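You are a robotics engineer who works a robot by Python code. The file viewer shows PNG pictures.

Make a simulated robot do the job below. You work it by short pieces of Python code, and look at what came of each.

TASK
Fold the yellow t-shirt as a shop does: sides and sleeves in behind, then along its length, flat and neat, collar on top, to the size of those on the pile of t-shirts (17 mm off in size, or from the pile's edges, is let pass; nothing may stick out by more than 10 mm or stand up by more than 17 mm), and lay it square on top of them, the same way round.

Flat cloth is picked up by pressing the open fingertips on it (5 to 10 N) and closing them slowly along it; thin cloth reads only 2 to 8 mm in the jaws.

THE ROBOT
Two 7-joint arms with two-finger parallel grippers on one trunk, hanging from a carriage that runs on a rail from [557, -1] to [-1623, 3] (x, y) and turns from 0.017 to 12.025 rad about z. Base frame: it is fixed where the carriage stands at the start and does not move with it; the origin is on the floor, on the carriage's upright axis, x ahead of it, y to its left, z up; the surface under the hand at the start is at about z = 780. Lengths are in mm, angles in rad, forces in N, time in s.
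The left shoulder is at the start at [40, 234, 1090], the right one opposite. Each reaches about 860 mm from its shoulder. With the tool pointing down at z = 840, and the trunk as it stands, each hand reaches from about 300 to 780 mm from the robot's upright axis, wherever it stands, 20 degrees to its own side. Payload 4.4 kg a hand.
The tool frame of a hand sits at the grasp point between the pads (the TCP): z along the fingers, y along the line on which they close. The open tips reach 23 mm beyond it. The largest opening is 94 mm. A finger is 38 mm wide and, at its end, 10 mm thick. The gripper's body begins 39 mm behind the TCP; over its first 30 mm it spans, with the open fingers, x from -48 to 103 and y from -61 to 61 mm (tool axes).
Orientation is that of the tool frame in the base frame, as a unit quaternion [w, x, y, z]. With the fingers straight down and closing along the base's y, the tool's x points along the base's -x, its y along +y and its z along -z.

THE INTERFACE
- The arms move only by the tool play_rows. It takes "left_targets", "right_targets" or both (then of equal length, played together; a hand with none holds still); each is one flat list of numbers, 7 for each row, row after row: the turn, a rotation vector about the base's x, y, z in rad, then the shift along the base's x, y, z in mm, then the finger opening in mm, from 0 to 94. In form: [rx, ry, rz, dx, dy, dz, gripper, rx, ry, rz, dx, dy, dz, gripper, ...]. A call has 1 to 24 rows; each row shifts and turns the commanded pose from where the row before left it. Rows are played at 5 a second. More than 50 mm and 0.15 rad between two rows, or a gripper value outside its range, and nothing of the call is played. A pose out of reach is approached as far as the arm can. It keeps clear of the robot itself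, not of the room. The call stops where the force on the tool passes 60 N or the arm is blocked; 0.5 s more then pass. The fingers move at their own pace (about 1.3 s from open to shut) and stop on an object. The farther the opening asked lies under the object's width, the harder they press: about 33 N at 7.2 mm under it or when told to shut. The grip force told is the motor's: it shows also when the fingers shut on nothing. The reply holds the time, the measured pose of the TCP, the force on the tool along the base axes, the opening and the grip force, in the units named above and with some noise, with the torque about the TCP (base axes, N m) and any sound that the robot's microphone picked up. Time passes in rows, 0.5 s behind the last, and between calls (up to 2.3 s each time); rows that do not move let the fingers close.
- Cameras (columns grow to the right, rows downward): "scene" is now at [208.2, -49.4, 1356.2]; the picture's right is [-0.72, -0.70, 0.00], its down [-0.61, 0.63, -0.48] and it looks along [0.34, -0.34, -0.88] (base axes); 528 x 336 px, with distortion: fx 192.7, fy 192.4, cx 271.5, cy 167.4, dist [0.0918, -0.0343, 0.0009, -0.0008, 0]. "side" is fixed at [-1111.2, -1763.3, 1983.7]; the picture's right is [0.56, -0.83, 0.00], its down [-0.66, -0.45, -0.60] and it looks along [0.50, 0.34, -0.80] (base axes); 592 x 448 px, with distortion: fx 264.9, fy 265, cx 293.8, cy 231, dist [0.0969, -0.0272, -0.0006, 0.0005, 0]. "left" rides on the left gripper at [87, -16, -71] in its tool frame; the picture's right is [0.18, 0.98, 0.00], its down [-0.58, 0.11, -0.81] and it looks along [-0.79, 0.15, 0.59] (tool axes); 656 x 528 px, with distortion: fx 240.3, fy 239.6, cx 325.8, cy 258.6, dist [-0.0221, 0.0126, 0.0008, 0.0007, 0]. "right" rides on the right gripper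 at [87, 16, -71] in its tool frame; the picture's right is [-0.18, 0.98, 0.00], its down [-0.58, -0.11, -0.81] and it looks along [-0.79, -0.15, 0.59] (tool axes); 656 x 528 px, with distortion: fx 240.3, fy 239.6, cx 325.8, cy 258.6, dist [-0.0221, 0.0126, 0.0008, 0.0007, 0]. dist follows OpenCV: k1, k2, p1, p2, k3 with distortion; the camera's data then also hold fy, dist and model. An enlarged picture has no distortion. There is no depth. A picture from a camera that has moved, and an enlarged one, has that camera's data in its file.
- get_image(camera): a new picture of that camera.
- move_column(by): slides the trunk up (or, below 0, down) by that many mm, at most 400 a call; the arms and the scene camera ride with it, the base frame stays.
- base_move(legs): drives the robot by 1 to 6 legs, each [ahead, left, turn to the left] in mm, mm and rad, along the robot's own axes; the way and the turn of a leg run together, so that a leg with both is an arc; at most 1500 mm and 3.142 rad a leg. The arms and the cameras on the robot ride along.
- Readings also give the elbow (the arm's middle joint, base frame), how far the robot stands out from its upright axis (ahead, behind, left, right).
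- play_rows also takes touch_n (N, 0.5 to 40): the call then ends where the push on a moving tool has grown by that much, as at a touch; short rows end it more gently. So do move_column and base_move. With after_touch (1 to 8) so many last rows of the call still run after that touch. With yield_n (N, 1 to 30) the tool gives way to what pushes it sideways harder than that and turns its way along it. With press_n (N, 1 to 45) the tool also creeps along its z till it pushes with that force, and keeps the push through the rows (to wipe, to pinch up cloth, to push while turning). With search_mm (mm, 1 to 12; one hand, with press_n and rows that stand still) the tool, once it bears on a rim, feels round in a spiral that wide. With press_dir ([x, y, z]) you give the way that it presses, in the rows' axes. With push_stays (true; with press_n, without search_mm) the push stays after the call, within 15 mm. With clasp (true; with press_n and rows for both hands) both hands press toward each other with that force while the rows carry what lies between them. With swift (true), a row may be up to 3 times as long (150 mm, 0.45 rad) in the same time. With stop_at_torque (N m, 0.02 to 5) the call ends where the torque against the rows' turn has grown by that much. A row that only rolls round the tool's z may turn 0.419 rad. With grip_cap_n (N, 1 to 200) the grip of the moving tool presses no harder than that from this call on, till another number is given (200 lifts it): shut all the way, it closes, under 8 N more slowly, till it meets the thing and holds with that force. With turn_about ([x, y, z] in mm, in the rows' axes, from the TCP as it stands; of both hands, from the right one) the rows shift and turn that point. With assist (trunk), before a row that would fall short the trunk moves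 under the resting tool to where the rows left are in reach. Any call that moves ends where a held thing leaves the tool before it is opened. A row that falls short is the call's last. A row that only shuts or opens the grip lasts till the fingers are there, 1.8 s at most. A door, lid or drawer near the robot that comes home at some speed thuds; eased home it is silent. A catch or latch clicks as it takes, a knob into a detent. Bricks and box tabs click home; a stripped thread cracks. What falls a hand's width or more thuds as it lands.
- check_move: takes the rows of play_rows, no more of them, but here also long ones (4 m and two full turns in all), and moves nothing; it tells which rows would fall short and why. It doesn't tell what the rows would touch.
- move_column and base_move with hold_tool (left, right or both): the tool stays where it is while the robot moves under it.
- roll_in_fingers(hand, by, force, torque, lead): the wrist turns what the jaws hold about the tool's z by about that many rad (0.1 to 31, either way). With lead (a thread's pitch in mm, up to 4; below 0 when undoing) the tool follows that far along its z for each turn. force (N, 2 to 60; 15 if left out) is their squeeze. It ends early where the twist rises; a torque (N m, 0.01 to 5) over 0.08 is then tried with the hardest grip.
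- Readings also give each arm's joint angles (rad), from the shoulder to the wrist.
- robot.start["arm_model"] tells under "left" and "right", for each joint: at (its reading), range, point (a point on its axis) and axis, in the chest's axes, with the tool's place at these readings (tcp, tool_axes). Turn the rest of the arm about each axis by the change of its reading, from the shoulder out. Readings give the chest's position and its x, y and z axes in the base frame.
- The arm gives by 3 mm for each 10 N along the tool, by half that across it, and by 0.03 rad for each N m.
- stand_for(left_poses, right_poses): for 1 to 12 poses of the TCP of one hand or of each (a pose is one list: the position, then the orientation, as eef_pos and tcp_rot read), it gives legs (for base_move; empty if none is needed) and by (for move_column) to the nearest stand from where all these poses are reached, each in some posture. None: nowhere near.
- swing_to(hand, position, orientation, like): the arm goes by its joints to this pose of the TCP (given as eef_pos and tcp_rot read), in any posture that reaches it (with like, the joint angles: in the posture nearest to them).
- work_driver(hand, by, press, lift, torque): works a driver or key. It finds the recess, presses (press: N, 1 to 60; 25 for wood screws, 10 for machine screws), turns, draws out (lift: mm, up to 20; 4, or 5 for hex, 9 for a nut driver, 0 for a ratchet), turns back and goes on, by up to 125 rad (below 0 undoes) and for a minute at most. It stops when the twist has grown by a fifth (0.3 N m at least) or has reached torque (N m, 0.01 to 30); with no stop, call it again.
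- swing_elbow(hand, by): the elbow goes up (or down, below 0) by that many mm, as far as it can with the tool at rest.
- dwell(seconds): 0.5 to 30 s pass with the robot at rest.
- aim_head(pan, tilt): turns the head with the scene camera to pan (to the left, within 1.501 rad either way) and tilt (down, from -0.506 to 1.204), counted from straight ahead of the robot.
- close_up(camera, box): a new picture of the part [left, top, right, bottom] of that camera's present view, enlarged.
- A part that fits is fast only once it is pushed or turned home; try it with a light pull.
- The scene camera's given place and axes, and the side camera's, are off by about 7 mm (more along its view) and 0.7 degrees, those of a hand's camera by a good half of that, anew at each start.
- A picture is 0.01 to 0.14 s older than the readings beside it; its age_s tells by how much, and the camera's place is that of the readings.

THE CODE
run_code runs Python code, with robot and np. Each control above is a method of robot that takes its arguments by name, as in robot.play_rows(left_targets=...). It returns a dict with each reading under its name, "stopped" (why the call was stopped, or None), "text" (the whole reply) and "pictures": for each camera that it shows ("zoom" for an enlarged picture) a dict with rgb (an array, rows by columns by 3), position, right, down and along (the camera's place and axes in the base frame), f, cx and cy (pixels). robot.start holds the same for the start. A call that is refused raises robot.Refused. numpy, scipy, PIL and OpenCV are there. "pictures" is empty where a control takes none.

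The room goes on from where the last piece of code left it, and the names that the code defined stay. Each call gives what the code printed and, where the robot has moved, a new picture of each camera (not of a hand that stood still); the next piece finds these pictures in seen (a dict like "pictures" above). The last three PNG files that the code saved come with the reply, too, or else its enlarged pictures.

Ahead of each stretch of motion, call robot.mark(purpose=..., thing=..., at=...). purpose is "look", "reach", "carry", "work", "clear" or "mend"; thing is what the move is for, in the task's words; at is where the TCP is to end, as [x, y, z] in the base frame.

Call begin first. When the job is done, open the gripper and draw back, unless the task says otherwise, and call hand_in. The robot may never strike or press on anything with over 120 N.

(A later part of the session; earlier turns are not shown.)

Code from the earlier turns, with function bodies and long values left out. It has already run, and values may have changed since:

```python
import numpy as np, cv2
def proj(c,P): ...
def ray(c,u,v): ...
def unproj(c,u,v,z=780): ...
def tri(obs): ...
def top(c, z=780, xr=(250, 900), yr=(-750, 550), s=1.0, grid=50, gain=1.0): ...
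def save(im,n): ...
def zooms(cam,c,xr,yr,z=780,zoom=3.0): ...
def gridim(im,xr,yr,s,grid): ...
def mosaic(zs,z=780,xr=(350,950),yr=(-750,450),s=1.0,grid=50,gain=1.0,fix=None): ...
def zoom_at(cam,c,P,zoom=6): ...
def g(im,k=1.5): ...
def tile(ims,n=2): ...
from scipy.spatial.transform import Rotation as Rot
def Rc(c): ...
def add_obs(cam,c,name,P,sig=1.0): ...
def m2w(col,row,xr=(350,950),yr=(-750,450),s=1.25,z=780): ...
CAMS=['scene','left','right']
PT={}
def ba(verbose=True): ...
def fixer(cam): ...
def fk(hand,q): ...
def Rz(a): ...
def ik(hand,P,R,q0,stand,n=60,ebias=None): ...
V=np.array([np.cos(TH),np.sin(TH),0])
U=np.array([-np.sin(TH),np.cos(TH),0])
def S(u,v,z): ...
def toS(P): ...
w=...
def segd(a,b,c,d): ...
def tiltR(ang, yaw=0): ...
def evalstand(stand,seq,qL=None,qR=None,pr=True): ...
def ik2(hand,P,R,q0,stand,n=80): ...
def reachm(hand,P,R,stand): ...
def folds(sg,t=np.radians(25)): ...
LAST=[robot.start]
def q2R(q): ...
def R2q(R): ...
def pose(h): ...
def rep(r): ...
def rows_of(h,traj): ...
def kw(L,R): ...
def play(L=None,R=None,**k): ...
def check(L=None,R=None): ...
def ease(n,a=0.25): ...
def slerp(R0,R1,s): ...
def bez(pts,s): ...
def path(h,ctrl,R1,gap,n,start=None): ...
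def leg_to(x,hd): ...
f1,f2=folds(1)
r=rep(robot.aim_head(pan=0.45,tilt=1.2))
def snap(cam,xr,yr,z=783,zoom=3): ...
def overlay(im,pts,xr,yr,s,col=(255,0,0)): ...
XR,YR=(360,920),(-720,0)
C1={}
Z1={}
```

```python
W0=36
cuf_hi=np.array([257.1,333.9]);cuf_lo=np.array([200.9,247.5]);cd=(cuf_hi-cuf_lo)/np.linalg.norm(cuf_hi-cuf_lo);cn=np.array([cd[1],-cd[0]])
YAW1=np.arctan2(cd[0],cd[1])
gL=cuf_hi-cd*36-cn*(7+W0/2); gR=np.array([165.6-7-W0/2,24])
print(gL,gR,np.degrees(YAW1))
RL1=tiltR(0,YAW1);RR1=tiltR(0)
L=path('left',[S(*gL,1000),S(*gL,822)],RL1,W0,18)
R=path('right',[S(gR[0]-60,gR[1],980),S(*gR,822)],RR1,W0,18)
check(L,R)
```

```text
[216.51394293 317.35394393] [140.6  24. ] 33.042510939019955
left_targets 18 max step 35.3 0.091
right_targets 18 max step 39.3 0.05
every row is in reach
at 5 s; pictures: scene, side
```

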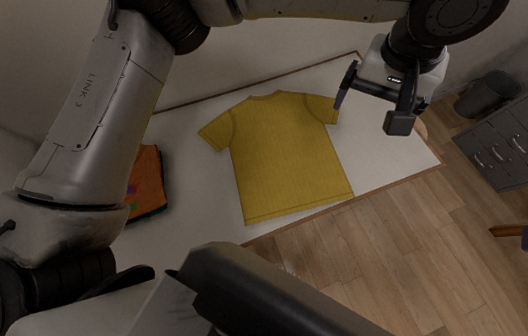

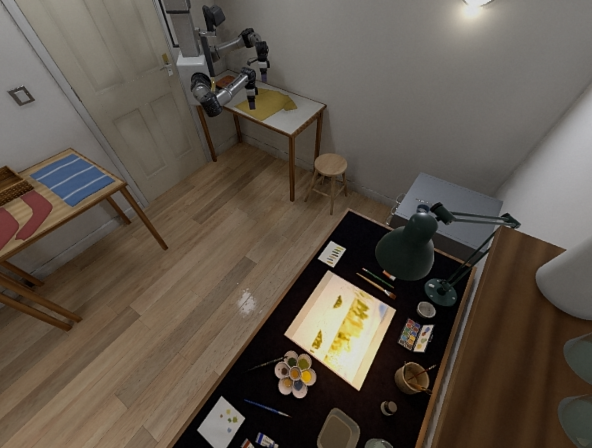

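```python
robot.mark(purpose='reach',thing='yellow t-shirt, left sleeve and hem corner',at=[float(x) for x in S(*gL,807)])
r=play(L,R)
def handtop(h,half=70,z=783,s=5,zoom=2,gain=1.3,ctr=None):
    p,Rm,gp=pose(h); 
    if ctr is None: ctr=p
    xr=(ctr[0]-half,ctr[0]+half);yr=(ctr[1]-half,ctr[1]+half)
    c,zs=snap(h,xr,yr,z,zoom)
    im=mosaic(zs,z=z,xr=xr,yr=yr,s=s,grid=25,gain=gain,fix=fixer(h))
    for sg in(1,-1):
        q=[p+Rm@[a,sg*(gp/2+b),23] for a,b in((-19,0),(19,0),(19,10),(-19,10))]
        cv2.polylines(im,[np.array([[(yr[1]-P[1])*s,(xr[1]-P[0])*s] for P in q]).astype(np.int32)],True,(255,0,0),1)
    return overlay(im,[P for P in PT.values() if P[2]<790],xr,yr,s,(0,0,255))
save(tile([handtop('left'),handtop('right')]),'a.png')
```

```text
t 8.7 stopped None base [214.0, -4.2, -0.846] chest [215.5, -0.3, 1090.1]
  left [749.2 -65.3 821.8] S [216.3 317.2 821.8] F [0.0, 0.0, -0.5] gap 36.4 grip 0.0 elb [771.0, 249.0, 1070.0] q [ 1.48  1.25 -1.8   2.12  1.38 -1.32  2.19]
  right [ 448.8 -104.4  821.4] S [140.9  23.8 821.4] F [-0.6, 0.9, 1.9] gap 36.2 grip 0.1 elb [383.0, -383.0, 1141.0] q [ 1.75 -0.21 -2.01  2.1   1.49 -1.08  1.57]
at 9 s; pictures: scene, right, left, side, a.png
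```

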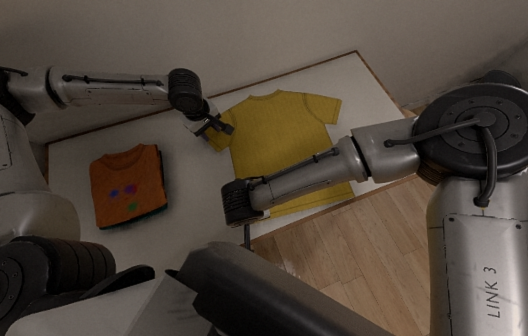

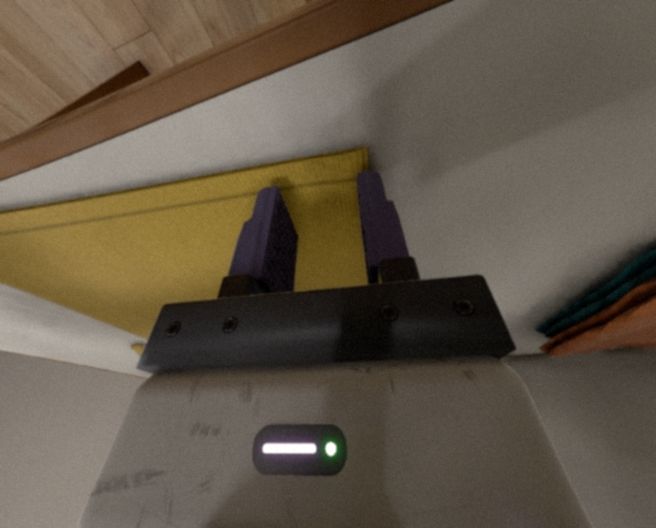

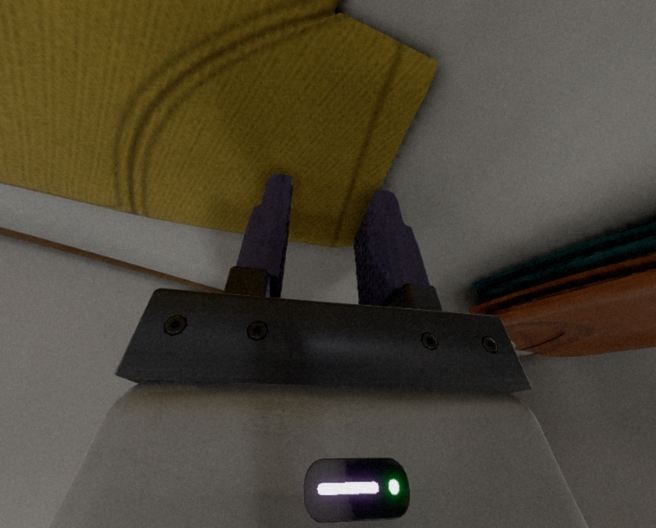

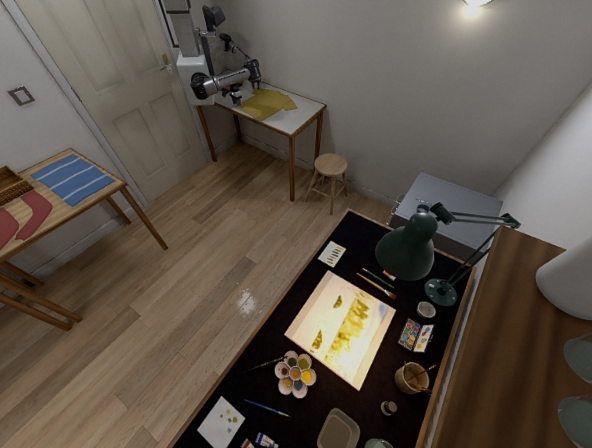

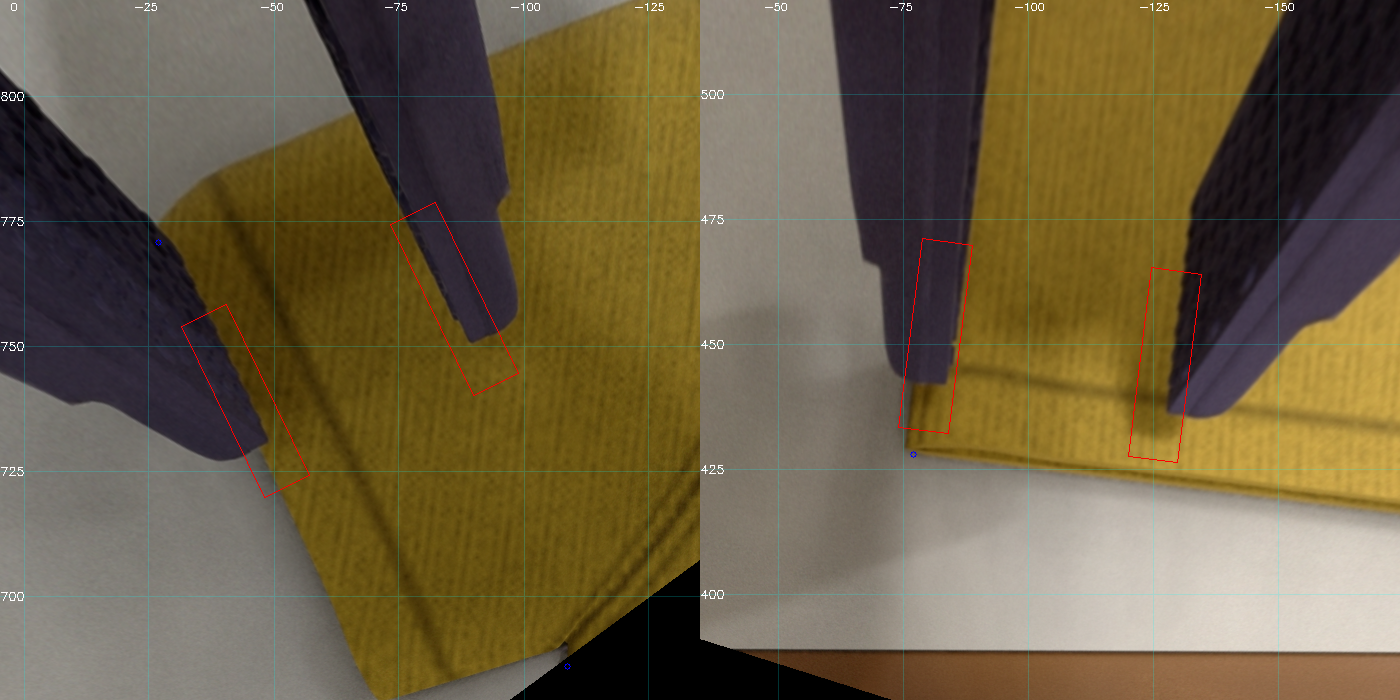

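```python
Cp,Zp=snap('scene',(520,820),(60,310),810,5)
CpL,ZpL=snap('left',(520,820),(60,310),800,2)
CpR,ZpR=snap('right',(520,820),(60,310),800,3)
robot.mark(purpose='reach',thing='yellow t-shirt, left sleeve and hem corner',at=[float(x) for x in S(*gL,805)])
zs_=[817,813,812,812,812,812,812]
r=play([(S(*gL,z),RL1,W0) for z in zs_],[(S(*gR,z),RR1,W0) for z in zs_],press_n=7)
save(tile([handtop('left'),handtop('right')]),'a.png')
save(mosaic(Zp,z=814,xr=(520,820),yr=(60,310),s=3,grid=25,gain=1.8,fix=fixer('scene')),'b.png')
```

```text
t 10.2 stopped None base [214.0, -4.2, -0.846] chest [215.7, -0.3, 1090.1]
  left [749.5 -64.9 805.3] S [216.7 317.5 805.3] F [0.2, 0.7, 6.3] gap 36.4 grip 0.3 elb [772.0, 246.0, 1064.0] q [ 1.45  1.24 -1.81  2.11  1.35 -1.29  2.19]
  right [ 449.7 -104.5  812. ] S [140.9  24.7 812. ] F [0.3, 0.5, 3.4] gap 36.2 grip 0.1 elb [385.0, -383.0, 1134.0] q [ 1.73 -0.21 -2.03  2.09  1.45 -1.06  1.57]
at 10 s; pictures: scene, right, left, side, a.png, b.png
```

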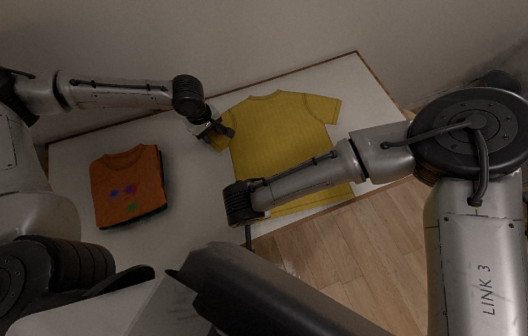

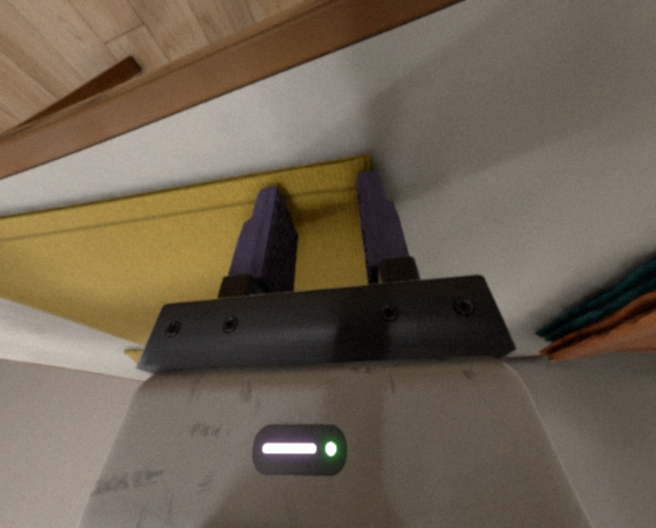

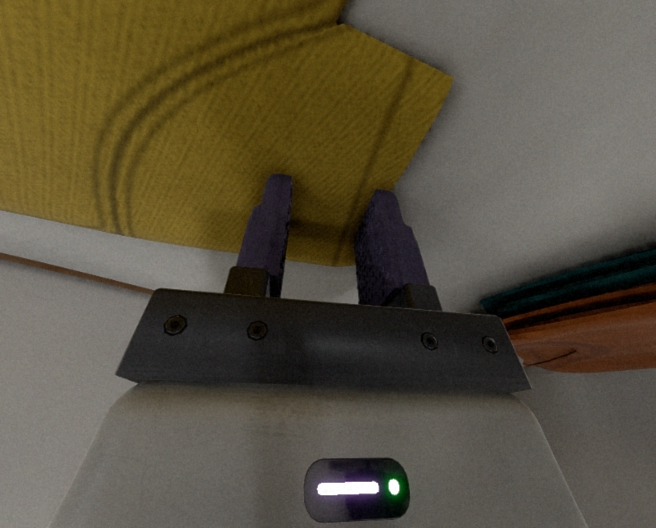

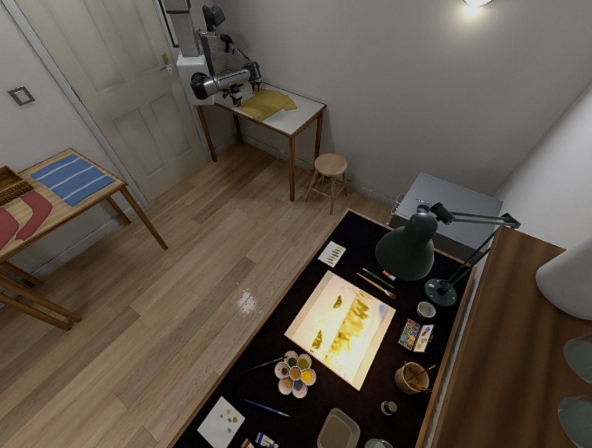

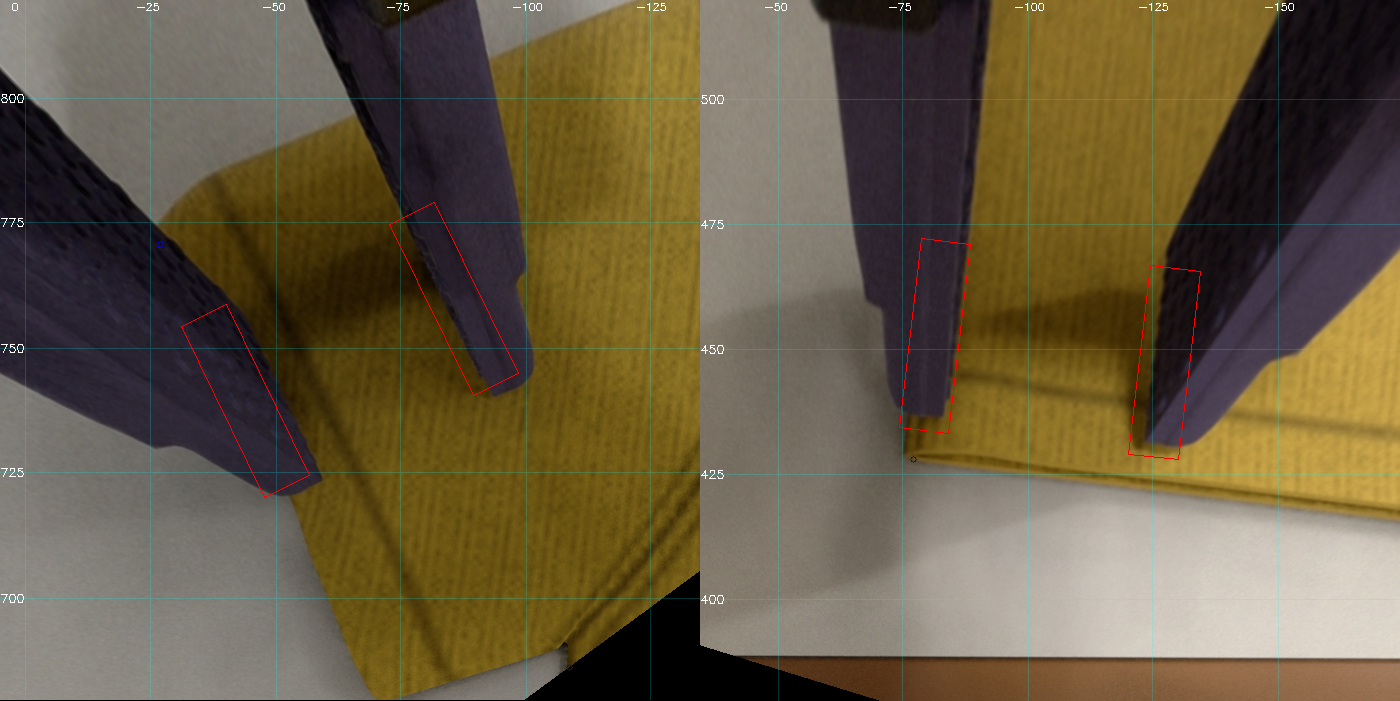

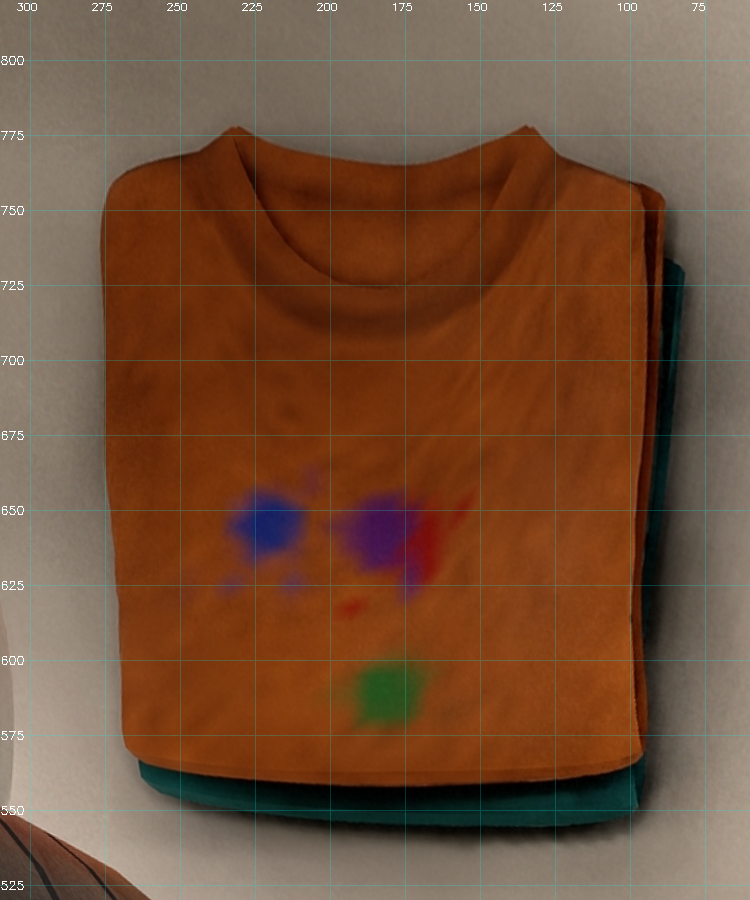

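```python
def pinch_rows(h,inner,w0,wend=6,step=5,pre=1,z=None,Rm=None):
    p,R,_=pose(h); Rm=R if Rm is None else Rm
    gs=[w0]*pre+list(np.arange(w0-step,12,-step))+[0,0,0,0]
    out=[];prev=w0
    for gp in gs:
        out.append((p+np.asarray(inner)*(w0-max(prev,wend))/2,Rm,gp)); prev=gp
    return out
robot.mark(purpose='work',thing='yellow t-shirt, pinch the left sleeve',at=[float(x) for x in S(*(gL-cn*15),805)])
innerL=-(U*cn[0]+V*cn[1])
r=play(L=pinch_rows('left',innerL,W0),press_n=7)
def handzoom(h,zoom=2.5,gain=1.6):
    c=robot.get_image(camera=h)['pictures'][h];p,Rm,_=pose(h)
    return g(zoom_at(h,c,p+Rm@[5,0,20],zoom)['rgb'],gain)
def camzoom(cam,P,zoom=4,gain=1.5):
    c=robot.get_image(camera=cam)['pictures'][cam]; return g(zoom_at(cam,c,P,zoom)['rgb'],gain)
save(tile([handzoom('left'),camzoom('scene',S(200,310,783),5)]),'a.png')
```

```text
t 12.6 stopped None base [214.0, -4.2, -0.846] chest [215.8, -0.1, 1090.0]
  left [756.5 -77.9 805.4] S [204.7 326.  805.4] F [0.4, 0.7, 5.8] gap 6.8 grip 4.3 elb [776.0, 234.0, 1063.0] q [ 1.44  1.21 -1.8   2.06  1.36 -1.29  2.19]
  right [ 449.8 -104.2  812.1] S [141.2  24.8 812.1] F [0.8, -0.1, 2.3] gap 36.2 grip 0.1 elb [385.0, -383.0, 1134.0] q [ 1.73 -0.21 -2.03  2.09  1.45 -1.06  1.57]
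at 13 s; pictures: scene, left, side, a.png
```

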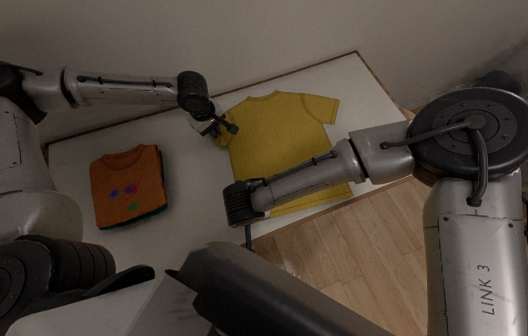

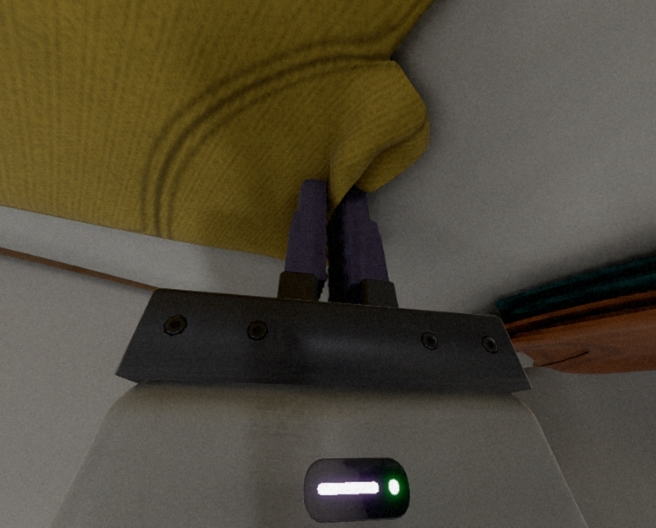

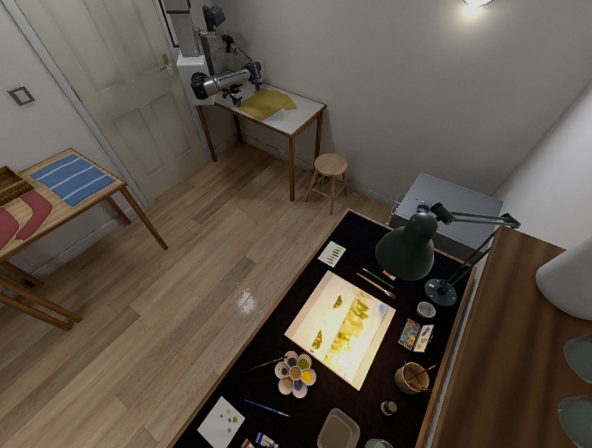

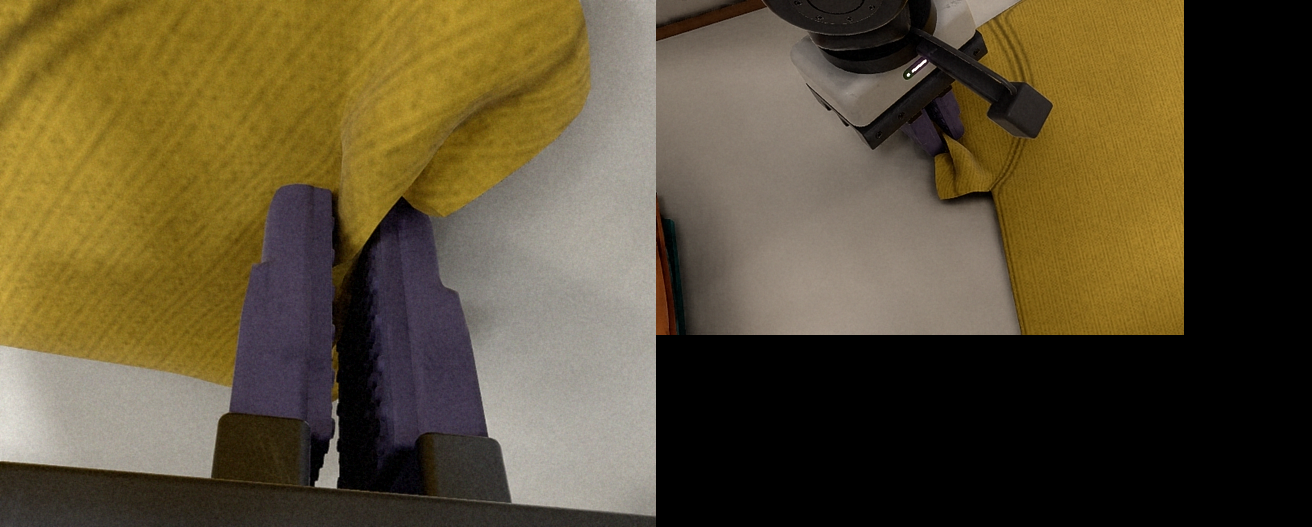

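```python
robot.mark(purpose='work',thing='yellow t-shirt, pinch the left hem corner',at=[float(x) for x in S(gR[0]-15,gR[1],805)])
r=play(R=pinch_rows('right',-U,W0,pre=6),press_n=7)
save(tile([handzoom('left'),handzoom('right')]),'a.png')
```

```text
t 16.0 stopped None base [214.0, -4.2, -0.846] chest [216.0, -0.2, 1090.1]
  left [756.6 -78.3 805.4] S [204.3 326.1 805.4] F [0.7, 0.5, 5.5] gap 6.8 grip 4.1 elb [776.0, 234.0, 1063.0] q [ 1.44  1.21 -1.8   2.06  1.36 -1.29  2.19]
  right [ 448.5 -118.9  805.9] S [126.5  25.3 805.9] F [-0.2, 1.4, 6.0] gap 6.8 grip 5.1 elb [377.0, -395.0, 1131.0] q [ 1.72 -0.17 -2.05  2.1   1.43 -1.05  1.55]
at 16 s; pictures: scene, right, side, a.png
```

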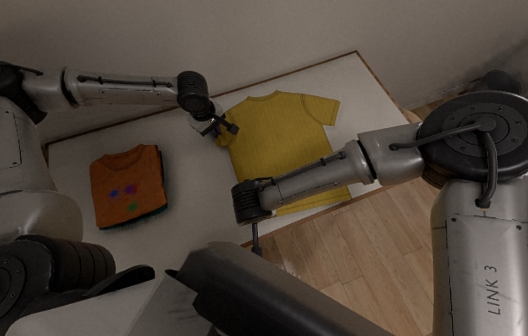

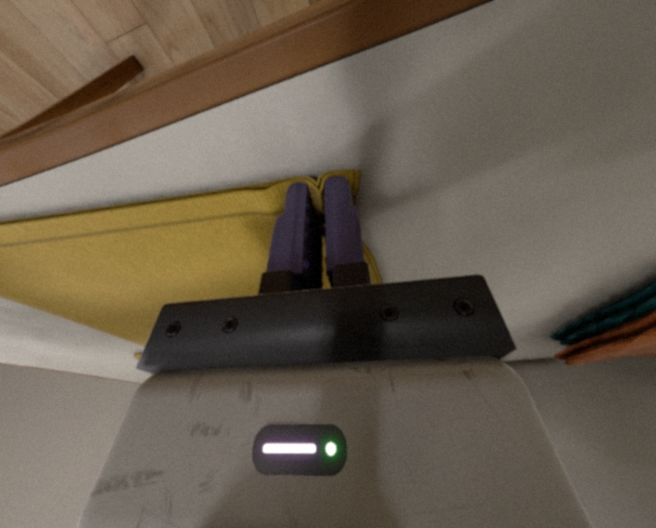

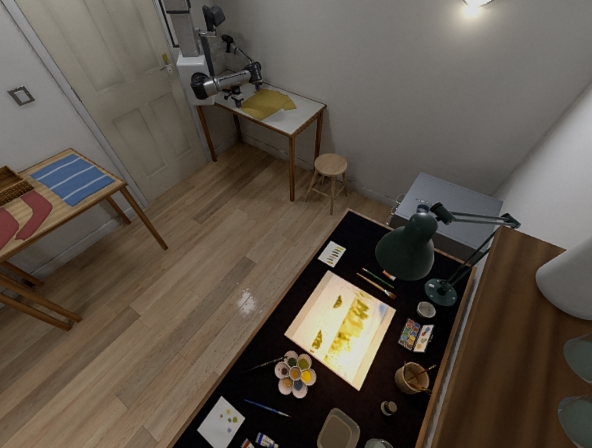

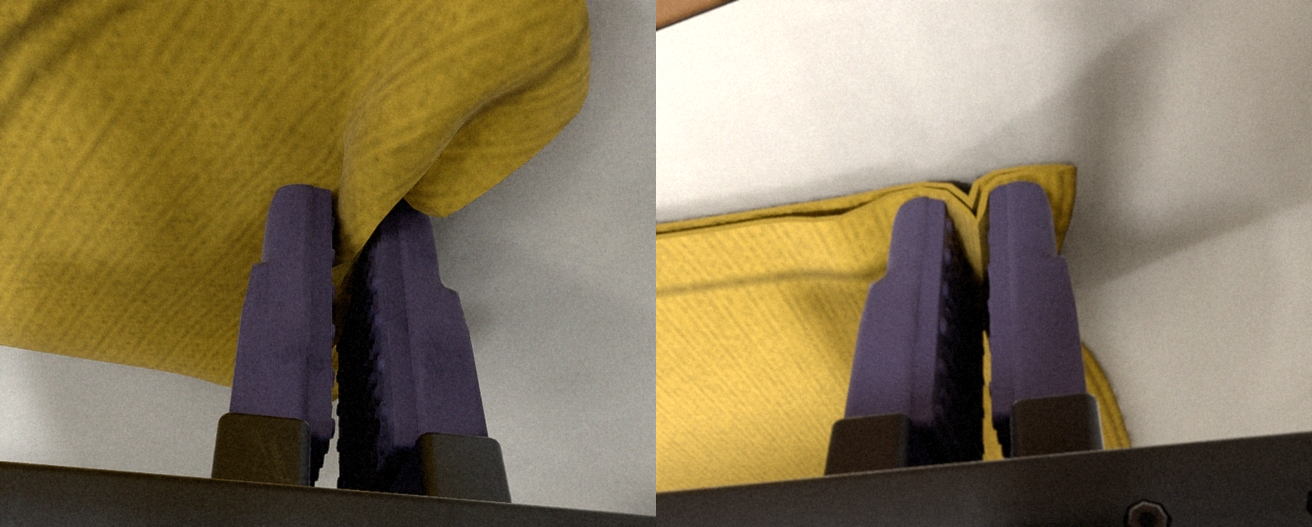

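```python
def rv(v): return Rot.from_rotvec(np.asarray(v,float)).as_matrix()
def tip(h): p,R,_=pose(h); return p+R@[0,0,23]
def arc_fn(h,u_end,v_end,z_end,beta,D,k=0.85):
    t0=toS(tip(h)); R0=pose(h)[1]; r=(t0[0]-u_end)/2; c=(t0[0]+u_end)/2
    def f(ph):
        s=ph/np.pi
        T=S(c+r*np.cos(ph),t0[1]+(v_end-t0[1])*s,t0[2]+k*r*np.sin(ph)+(z_end-t0[2])*s)
        R=rv(V*ph)@rv(-D*ph*(np.pi-beta)/np.pi)@R0
        return (T-R@[0,0,23],R,0)
    return f
BETA=np.radians(25)
fL=arc_fn('left',-22,326,793,BETA,U*cd[0]+V*cd[1]); fR=arc_fn('right',55,25,793,BETA,V,k=0.8)
ph=ease(20)*np.radians(168)
L=[fL(p) for p in ph];R=[fR(p) for p in ph]
check(L+[fL(np.pi)],R+[fR(np.pi)])
def scenetop(xr=(360,900),yr=(-600,20),z=784,s=1.6,grid=0,zoom=3,gain=1.5,cam='scene',lines=(),vl=()):
    c,zs=snap(cam,xr,yr,z,zoom); im=mosaic(zs,z=z,xr=xr,yr=yr,s=s,grid=grid,gain=gain,fix=fixer(cam))
    px=lambda P:(int(round((yr[1]-P[1])*s)),int(round((xr[1]-P[0])*s)))
    for u in lines: cv2.line(im,px(S(u,-20,0)),px(S(u,470,0)),(0,0,255),1)
    for v in vl: cv2.line(im,px(S(-300,v,0)),px(S(300,v,0)),(0,0,255),1)
    return overlay(im,[p for p in PT.values() if p[2]<790],xr,yr,s)
save(scenetop(lines=(90,-90)),'a.png')
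```

```text
left_targets 21 max step 21.0 0.114
right_targets 21 max step 7.3 0.029
every row is in reach
at 16 s; pictures: scene, side, a.png
```

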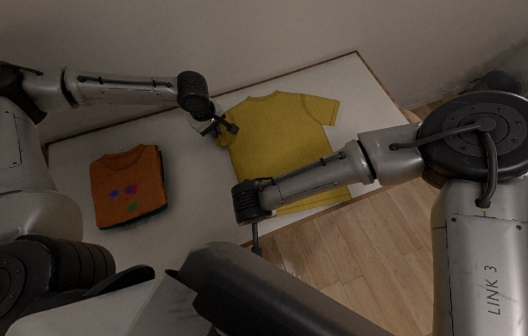

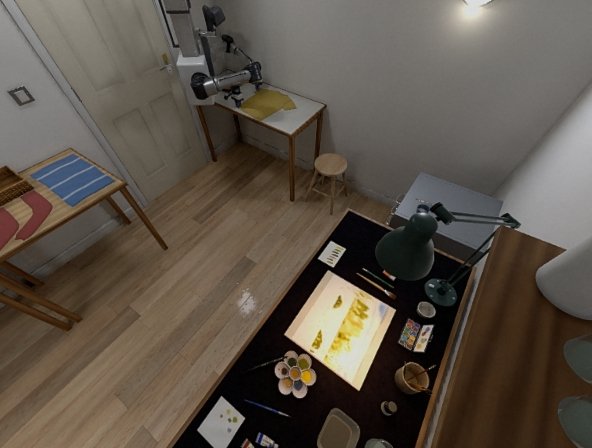

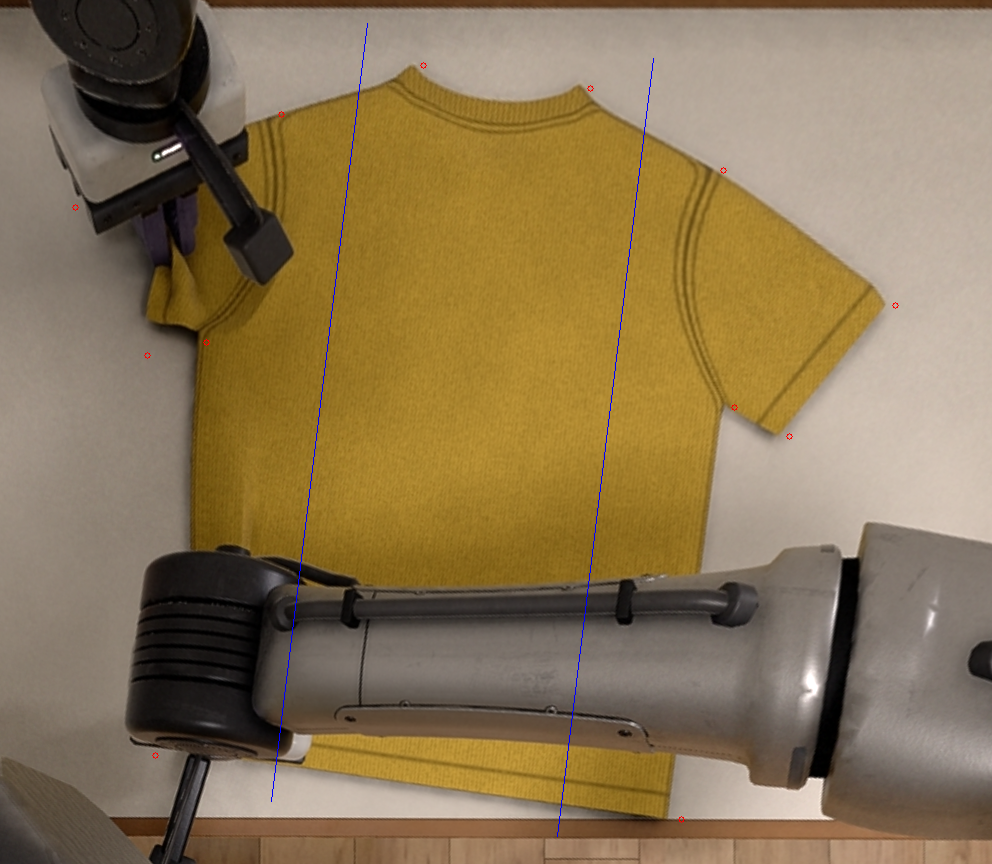

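```python
fL=arc_fn('left',-14,327,793,BETA,U*cd[0]+V*cd[1]); fR=arc_fn('right',63,25.5,793,BETA,V,k=0.8)
L=[fL(p) for p in ph];R=[fR(p) for p in ph]
robot.mark(purpose='work',thing='yellow t-shirt, fold the left side and sleeve in',at=[float(x) for x in fL(np.pi)[0]])
r=play(L,R)
save(scenetop(lines=(97,-83)),'a.png')
save(tile([handzoom('left',1.5),handzoom('right',1.5),camzoom('side',S(0,220,800),6,1.3)]),'b.png')
```

```text
t 20.5 stopped None base [214.0, -4.2, -0.846] chest [215.5, -0.5, 1094.8]
  left [ 722.7 -298.3  829.2] S [-18.2 319.3 829.2] F [1.3, -0.5, -0.2] gap 3.8 grip 33.5 elb [753.0, -41.0, 1072.0] q [ 1.53  0.46 -1.85  1.56  1.31 -1.66  1.32]
  right [ 438.4 -191.9  816.7] S [ 52.8  24.1 816.7] F [0.5, -0.2, 2.7] gap 4.0 grip 32.9 elb [264.0, -507.0, 1094.0] q [ 1.61  0.26 -2.02  2.14  1.55 -0.8   1.09]
at 20 s; pictures: scene, right, left, side, a.png, b.png
```

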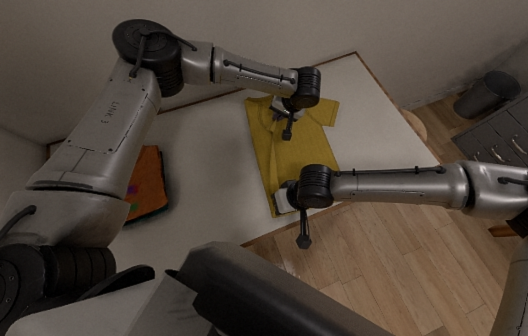

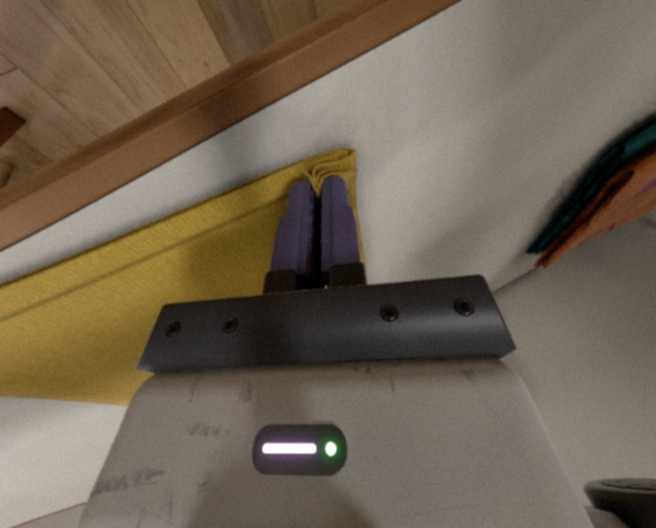

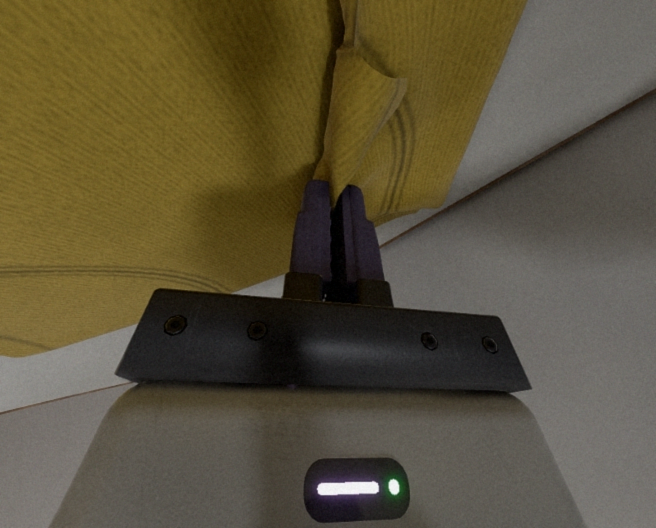

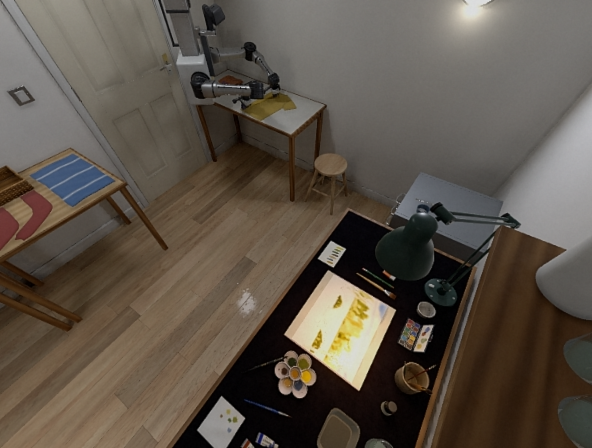

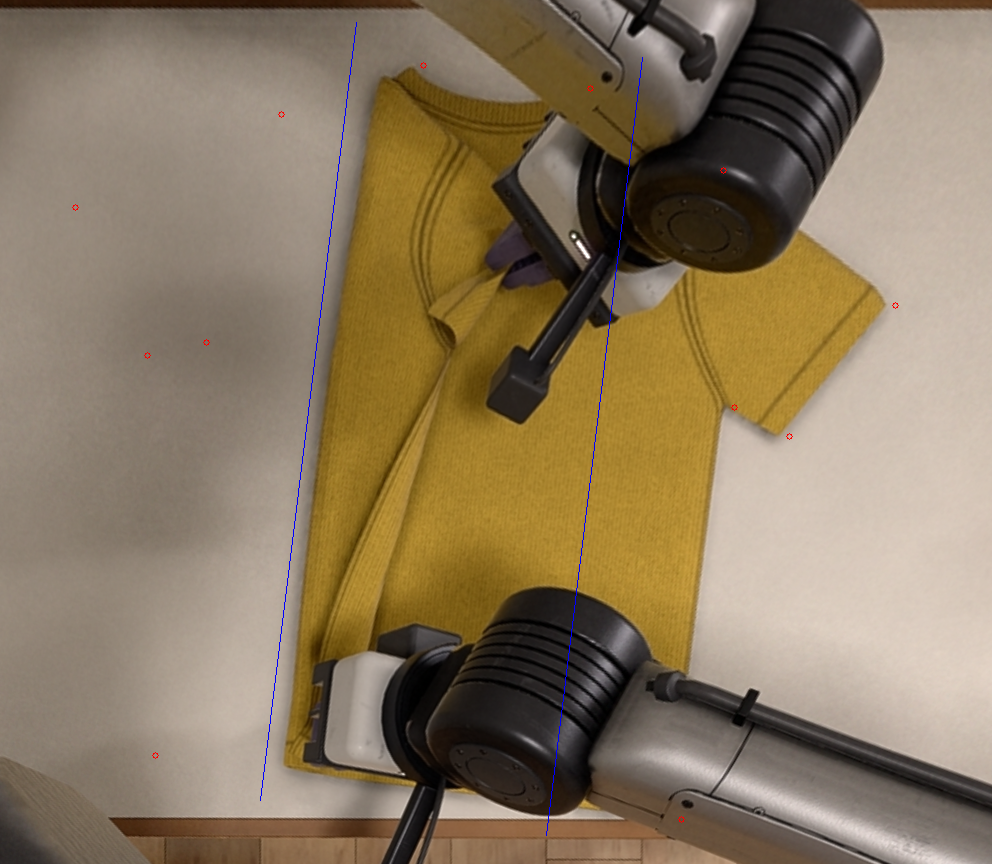

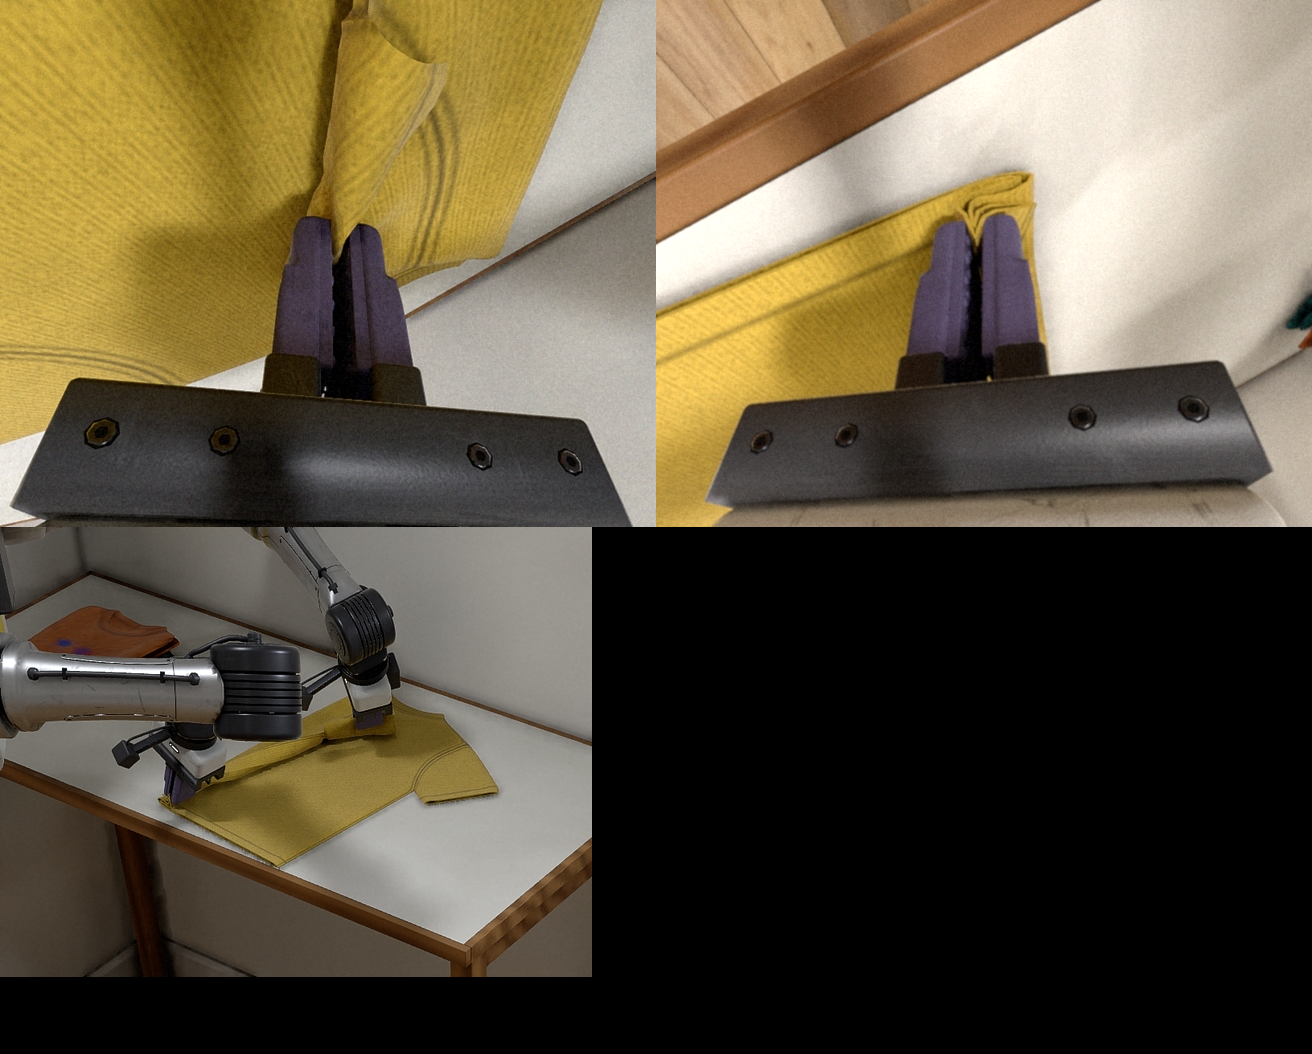

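```python
def section(cam,org,ax,ay,xr,yr,s=10,zoom=5,gain=1.4,grid=10):
    c=robot.get_image(camera=cam)['pictures'][cam]
    mid=org+ax*np.mean(xr)+ay*np.mean(yr); zc=fixer(cam)(zoom_at(cam,c,mid,zoom))
    A,B=np.meshgrid(np.arange(xr[0],xr[1],np.sign(xr[1]-xr[0])/s),np.arange(yr[1],yr[0],-1/s))
    uv=proj(zc,org+A[...,None]*ax+B[...,None]*ay).astype(np.float32)
    im=g(cv2.remap(np.ascontiguousarray(zc['rgb']),uv[...,0],uv[...,1],cv2.INTER_CUBIC),gain);ov=im.copy()
    for a in range(int(np.ceil(min(xr)/grid))*grid,int(max(xr)),grid):
        q=int(abs(a-xr[0])*s);cv2.line(ov,(q,0),(q,im.shape[0]),(0,255,255),1);cv2.putText(im,str(a),(q,12),0,0.4,(255,255,255),1);cv2.putText(ov,str(a),(q,12),0,0.4,(255,255,255),1)
    for b in range(int(np.ceil(yr[0]/grid))*grid,int(yr[1]),grid):
        q=int((yr[1]-b)*s);cv2.line(ov,(0,q),(im.shape[1],q),(0,255,255),1);cv2.putText(im,str(b),(0,q),0,0.4,(255,255,255),1);cv2.putText(ov,str(b),(0,q),0,0.4,(255,255,255),1)
    return cv2.addWeighted(ov,0.3,im,0.7,0)
EZ=np.array([0,0,1.])
save(section('right',S(0,1,0),U,EZ,(100,30),(770,820),s=14,zoom=5),'a.png')
save(tile([scenetop(cam='left',xr=(560,880),yr=(-400,-130),z=788,s=2.5,zoom=2,lines=(97,)),scenetop(xr=(560,880),yr=(-400,-130),z=788,s=2.5,zoom=5,lines=(97,))]),'b.png')
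print(toS(tip('left')),toS(tip('right')))
```

```text
[-11.24109017 326.45465803 808.49503012] [ 62.08455833  24.1706155  795.66004298]
at 20 s; pictures: a.png, b.png
```

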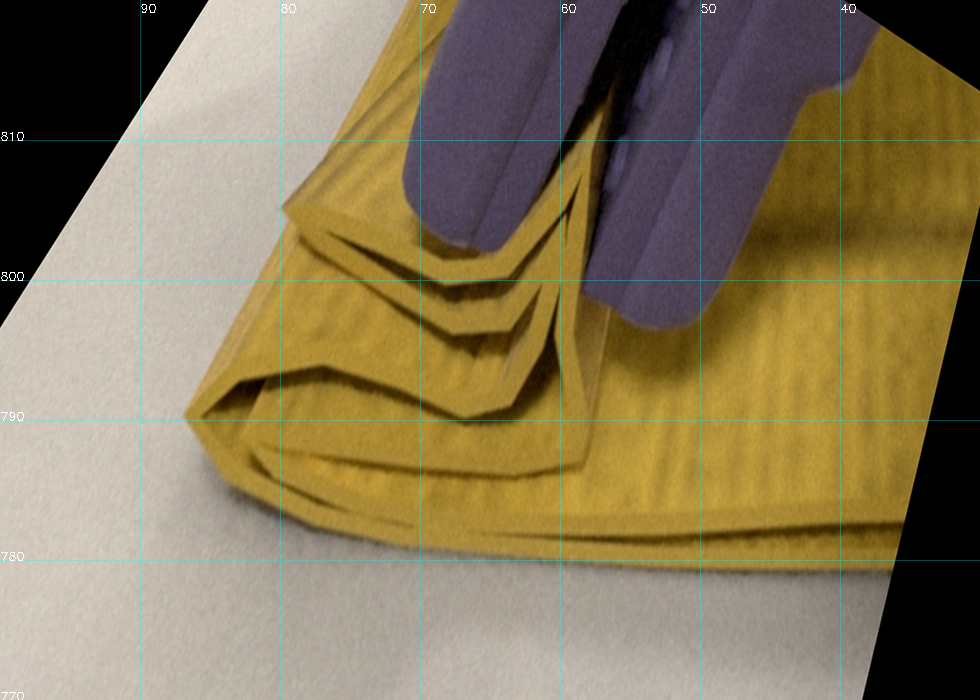

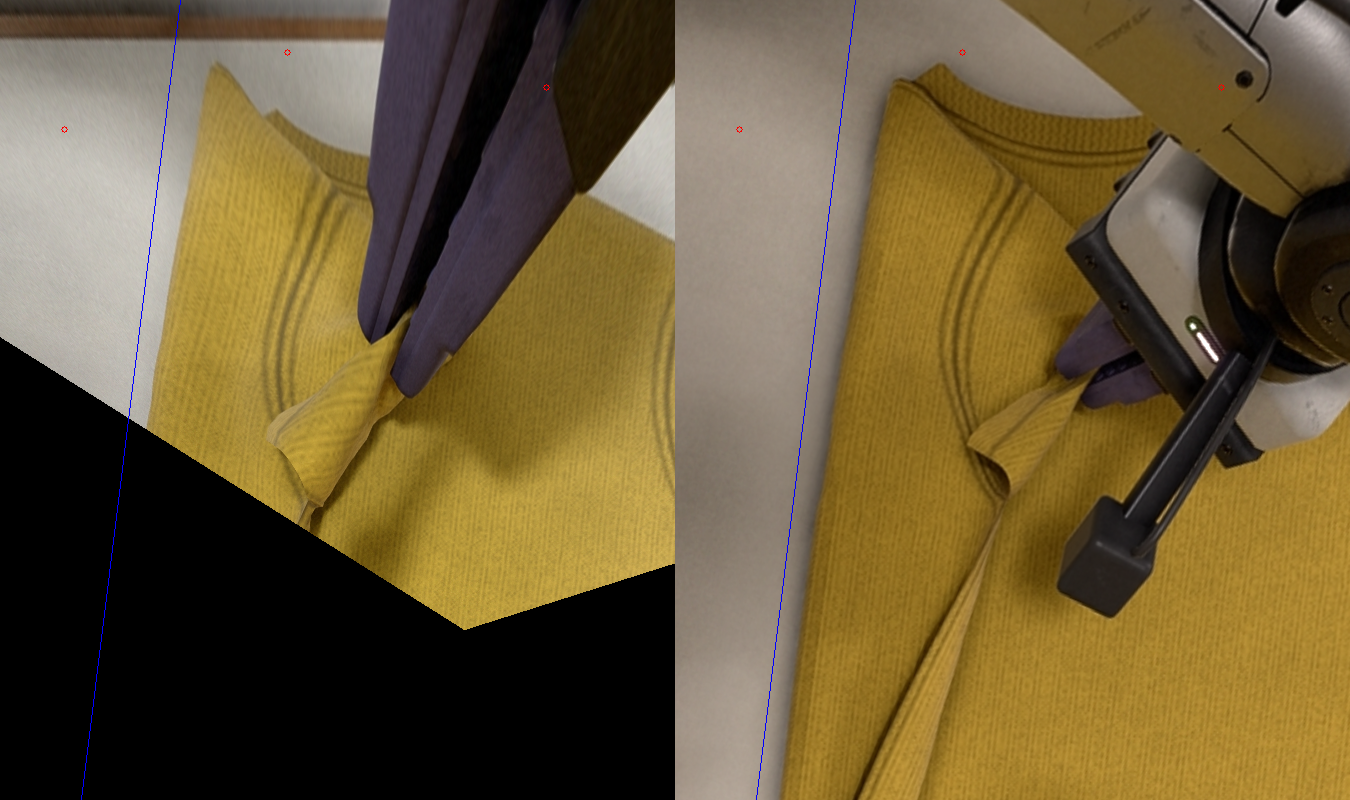

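```python
from scipy.interpolate import CubicSpline
def tip_path(h,wps,R1,n,gap=0,R0=None,a=0.25):
    t0=tip(h); R0=pose(h)[1] if R0 is None else R0
    W=np.array([t0]+[np.asarray(w,float) for w in wps]); d=np.concatenate([[0],np.cumsum(np.sqrt(np.linalg.norm(np.diff(W,axis=0),axis=1)))]); d/=d[-1]
    cs=CubicSpline(d,W,bc_type='natural'); out=[]
    for e in ease(n,a):
        Rm=slerp(R0,R1,e); out.append((cs(e)-Rm@[0,0,23],Rm,gap))
    return out
RLe=fL(np.pi)[1];RRe=fR(np.pi)[1]
L=tip_path('left',[S(20,331,848),S(55,337,862),S(34,339,835),S(14,339,797)],RLe,14)
R=tip_path('right',[S(76,24.5,812),S(90,25,816),S(88,25,807),S(84,25,798)],RRe,14)
robot.mark(purpose='work',thing='yellow t-shirt, fold the left side and sleeve in',at=[float(x) for x in L[-1][0]])
r=play(L,R)
save(scenetop(lines=(97,-83),z=787),'a.png')
save(section('right',S(0,1,0),U,EZ,(120,50),(770,820),s=14,zoom=5),'b.png')
```

```text
t 23.7 stopped None base [214.0, -4.2, -0.846] chest [215.4, -0.6, 1094.9]
  left [ 739.4 -276.4  818.2] S [  5.6 333.2 818.2] F [1.2, -0.7, 0.1] gap 3.8 grip 33.0 elb [760.0, -24.0, 1064.0] q [ 1.51  0.51 -1.84  1.53  1.36 -1.67  1.2 ]
  right [ 441.9 -171.4  819.3] S [ 73.6  25.1 819.3] F [0.1, 0.4, 1.7] gap 4.0 grip 33.2 elb [275.0, -500.0, 1088.0] q [ 1.59  0.22 -2.    2.15  1.52 -0.79  1.15]
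at 24 s; pictures: scene, right, left, side, a.png, b.png
```

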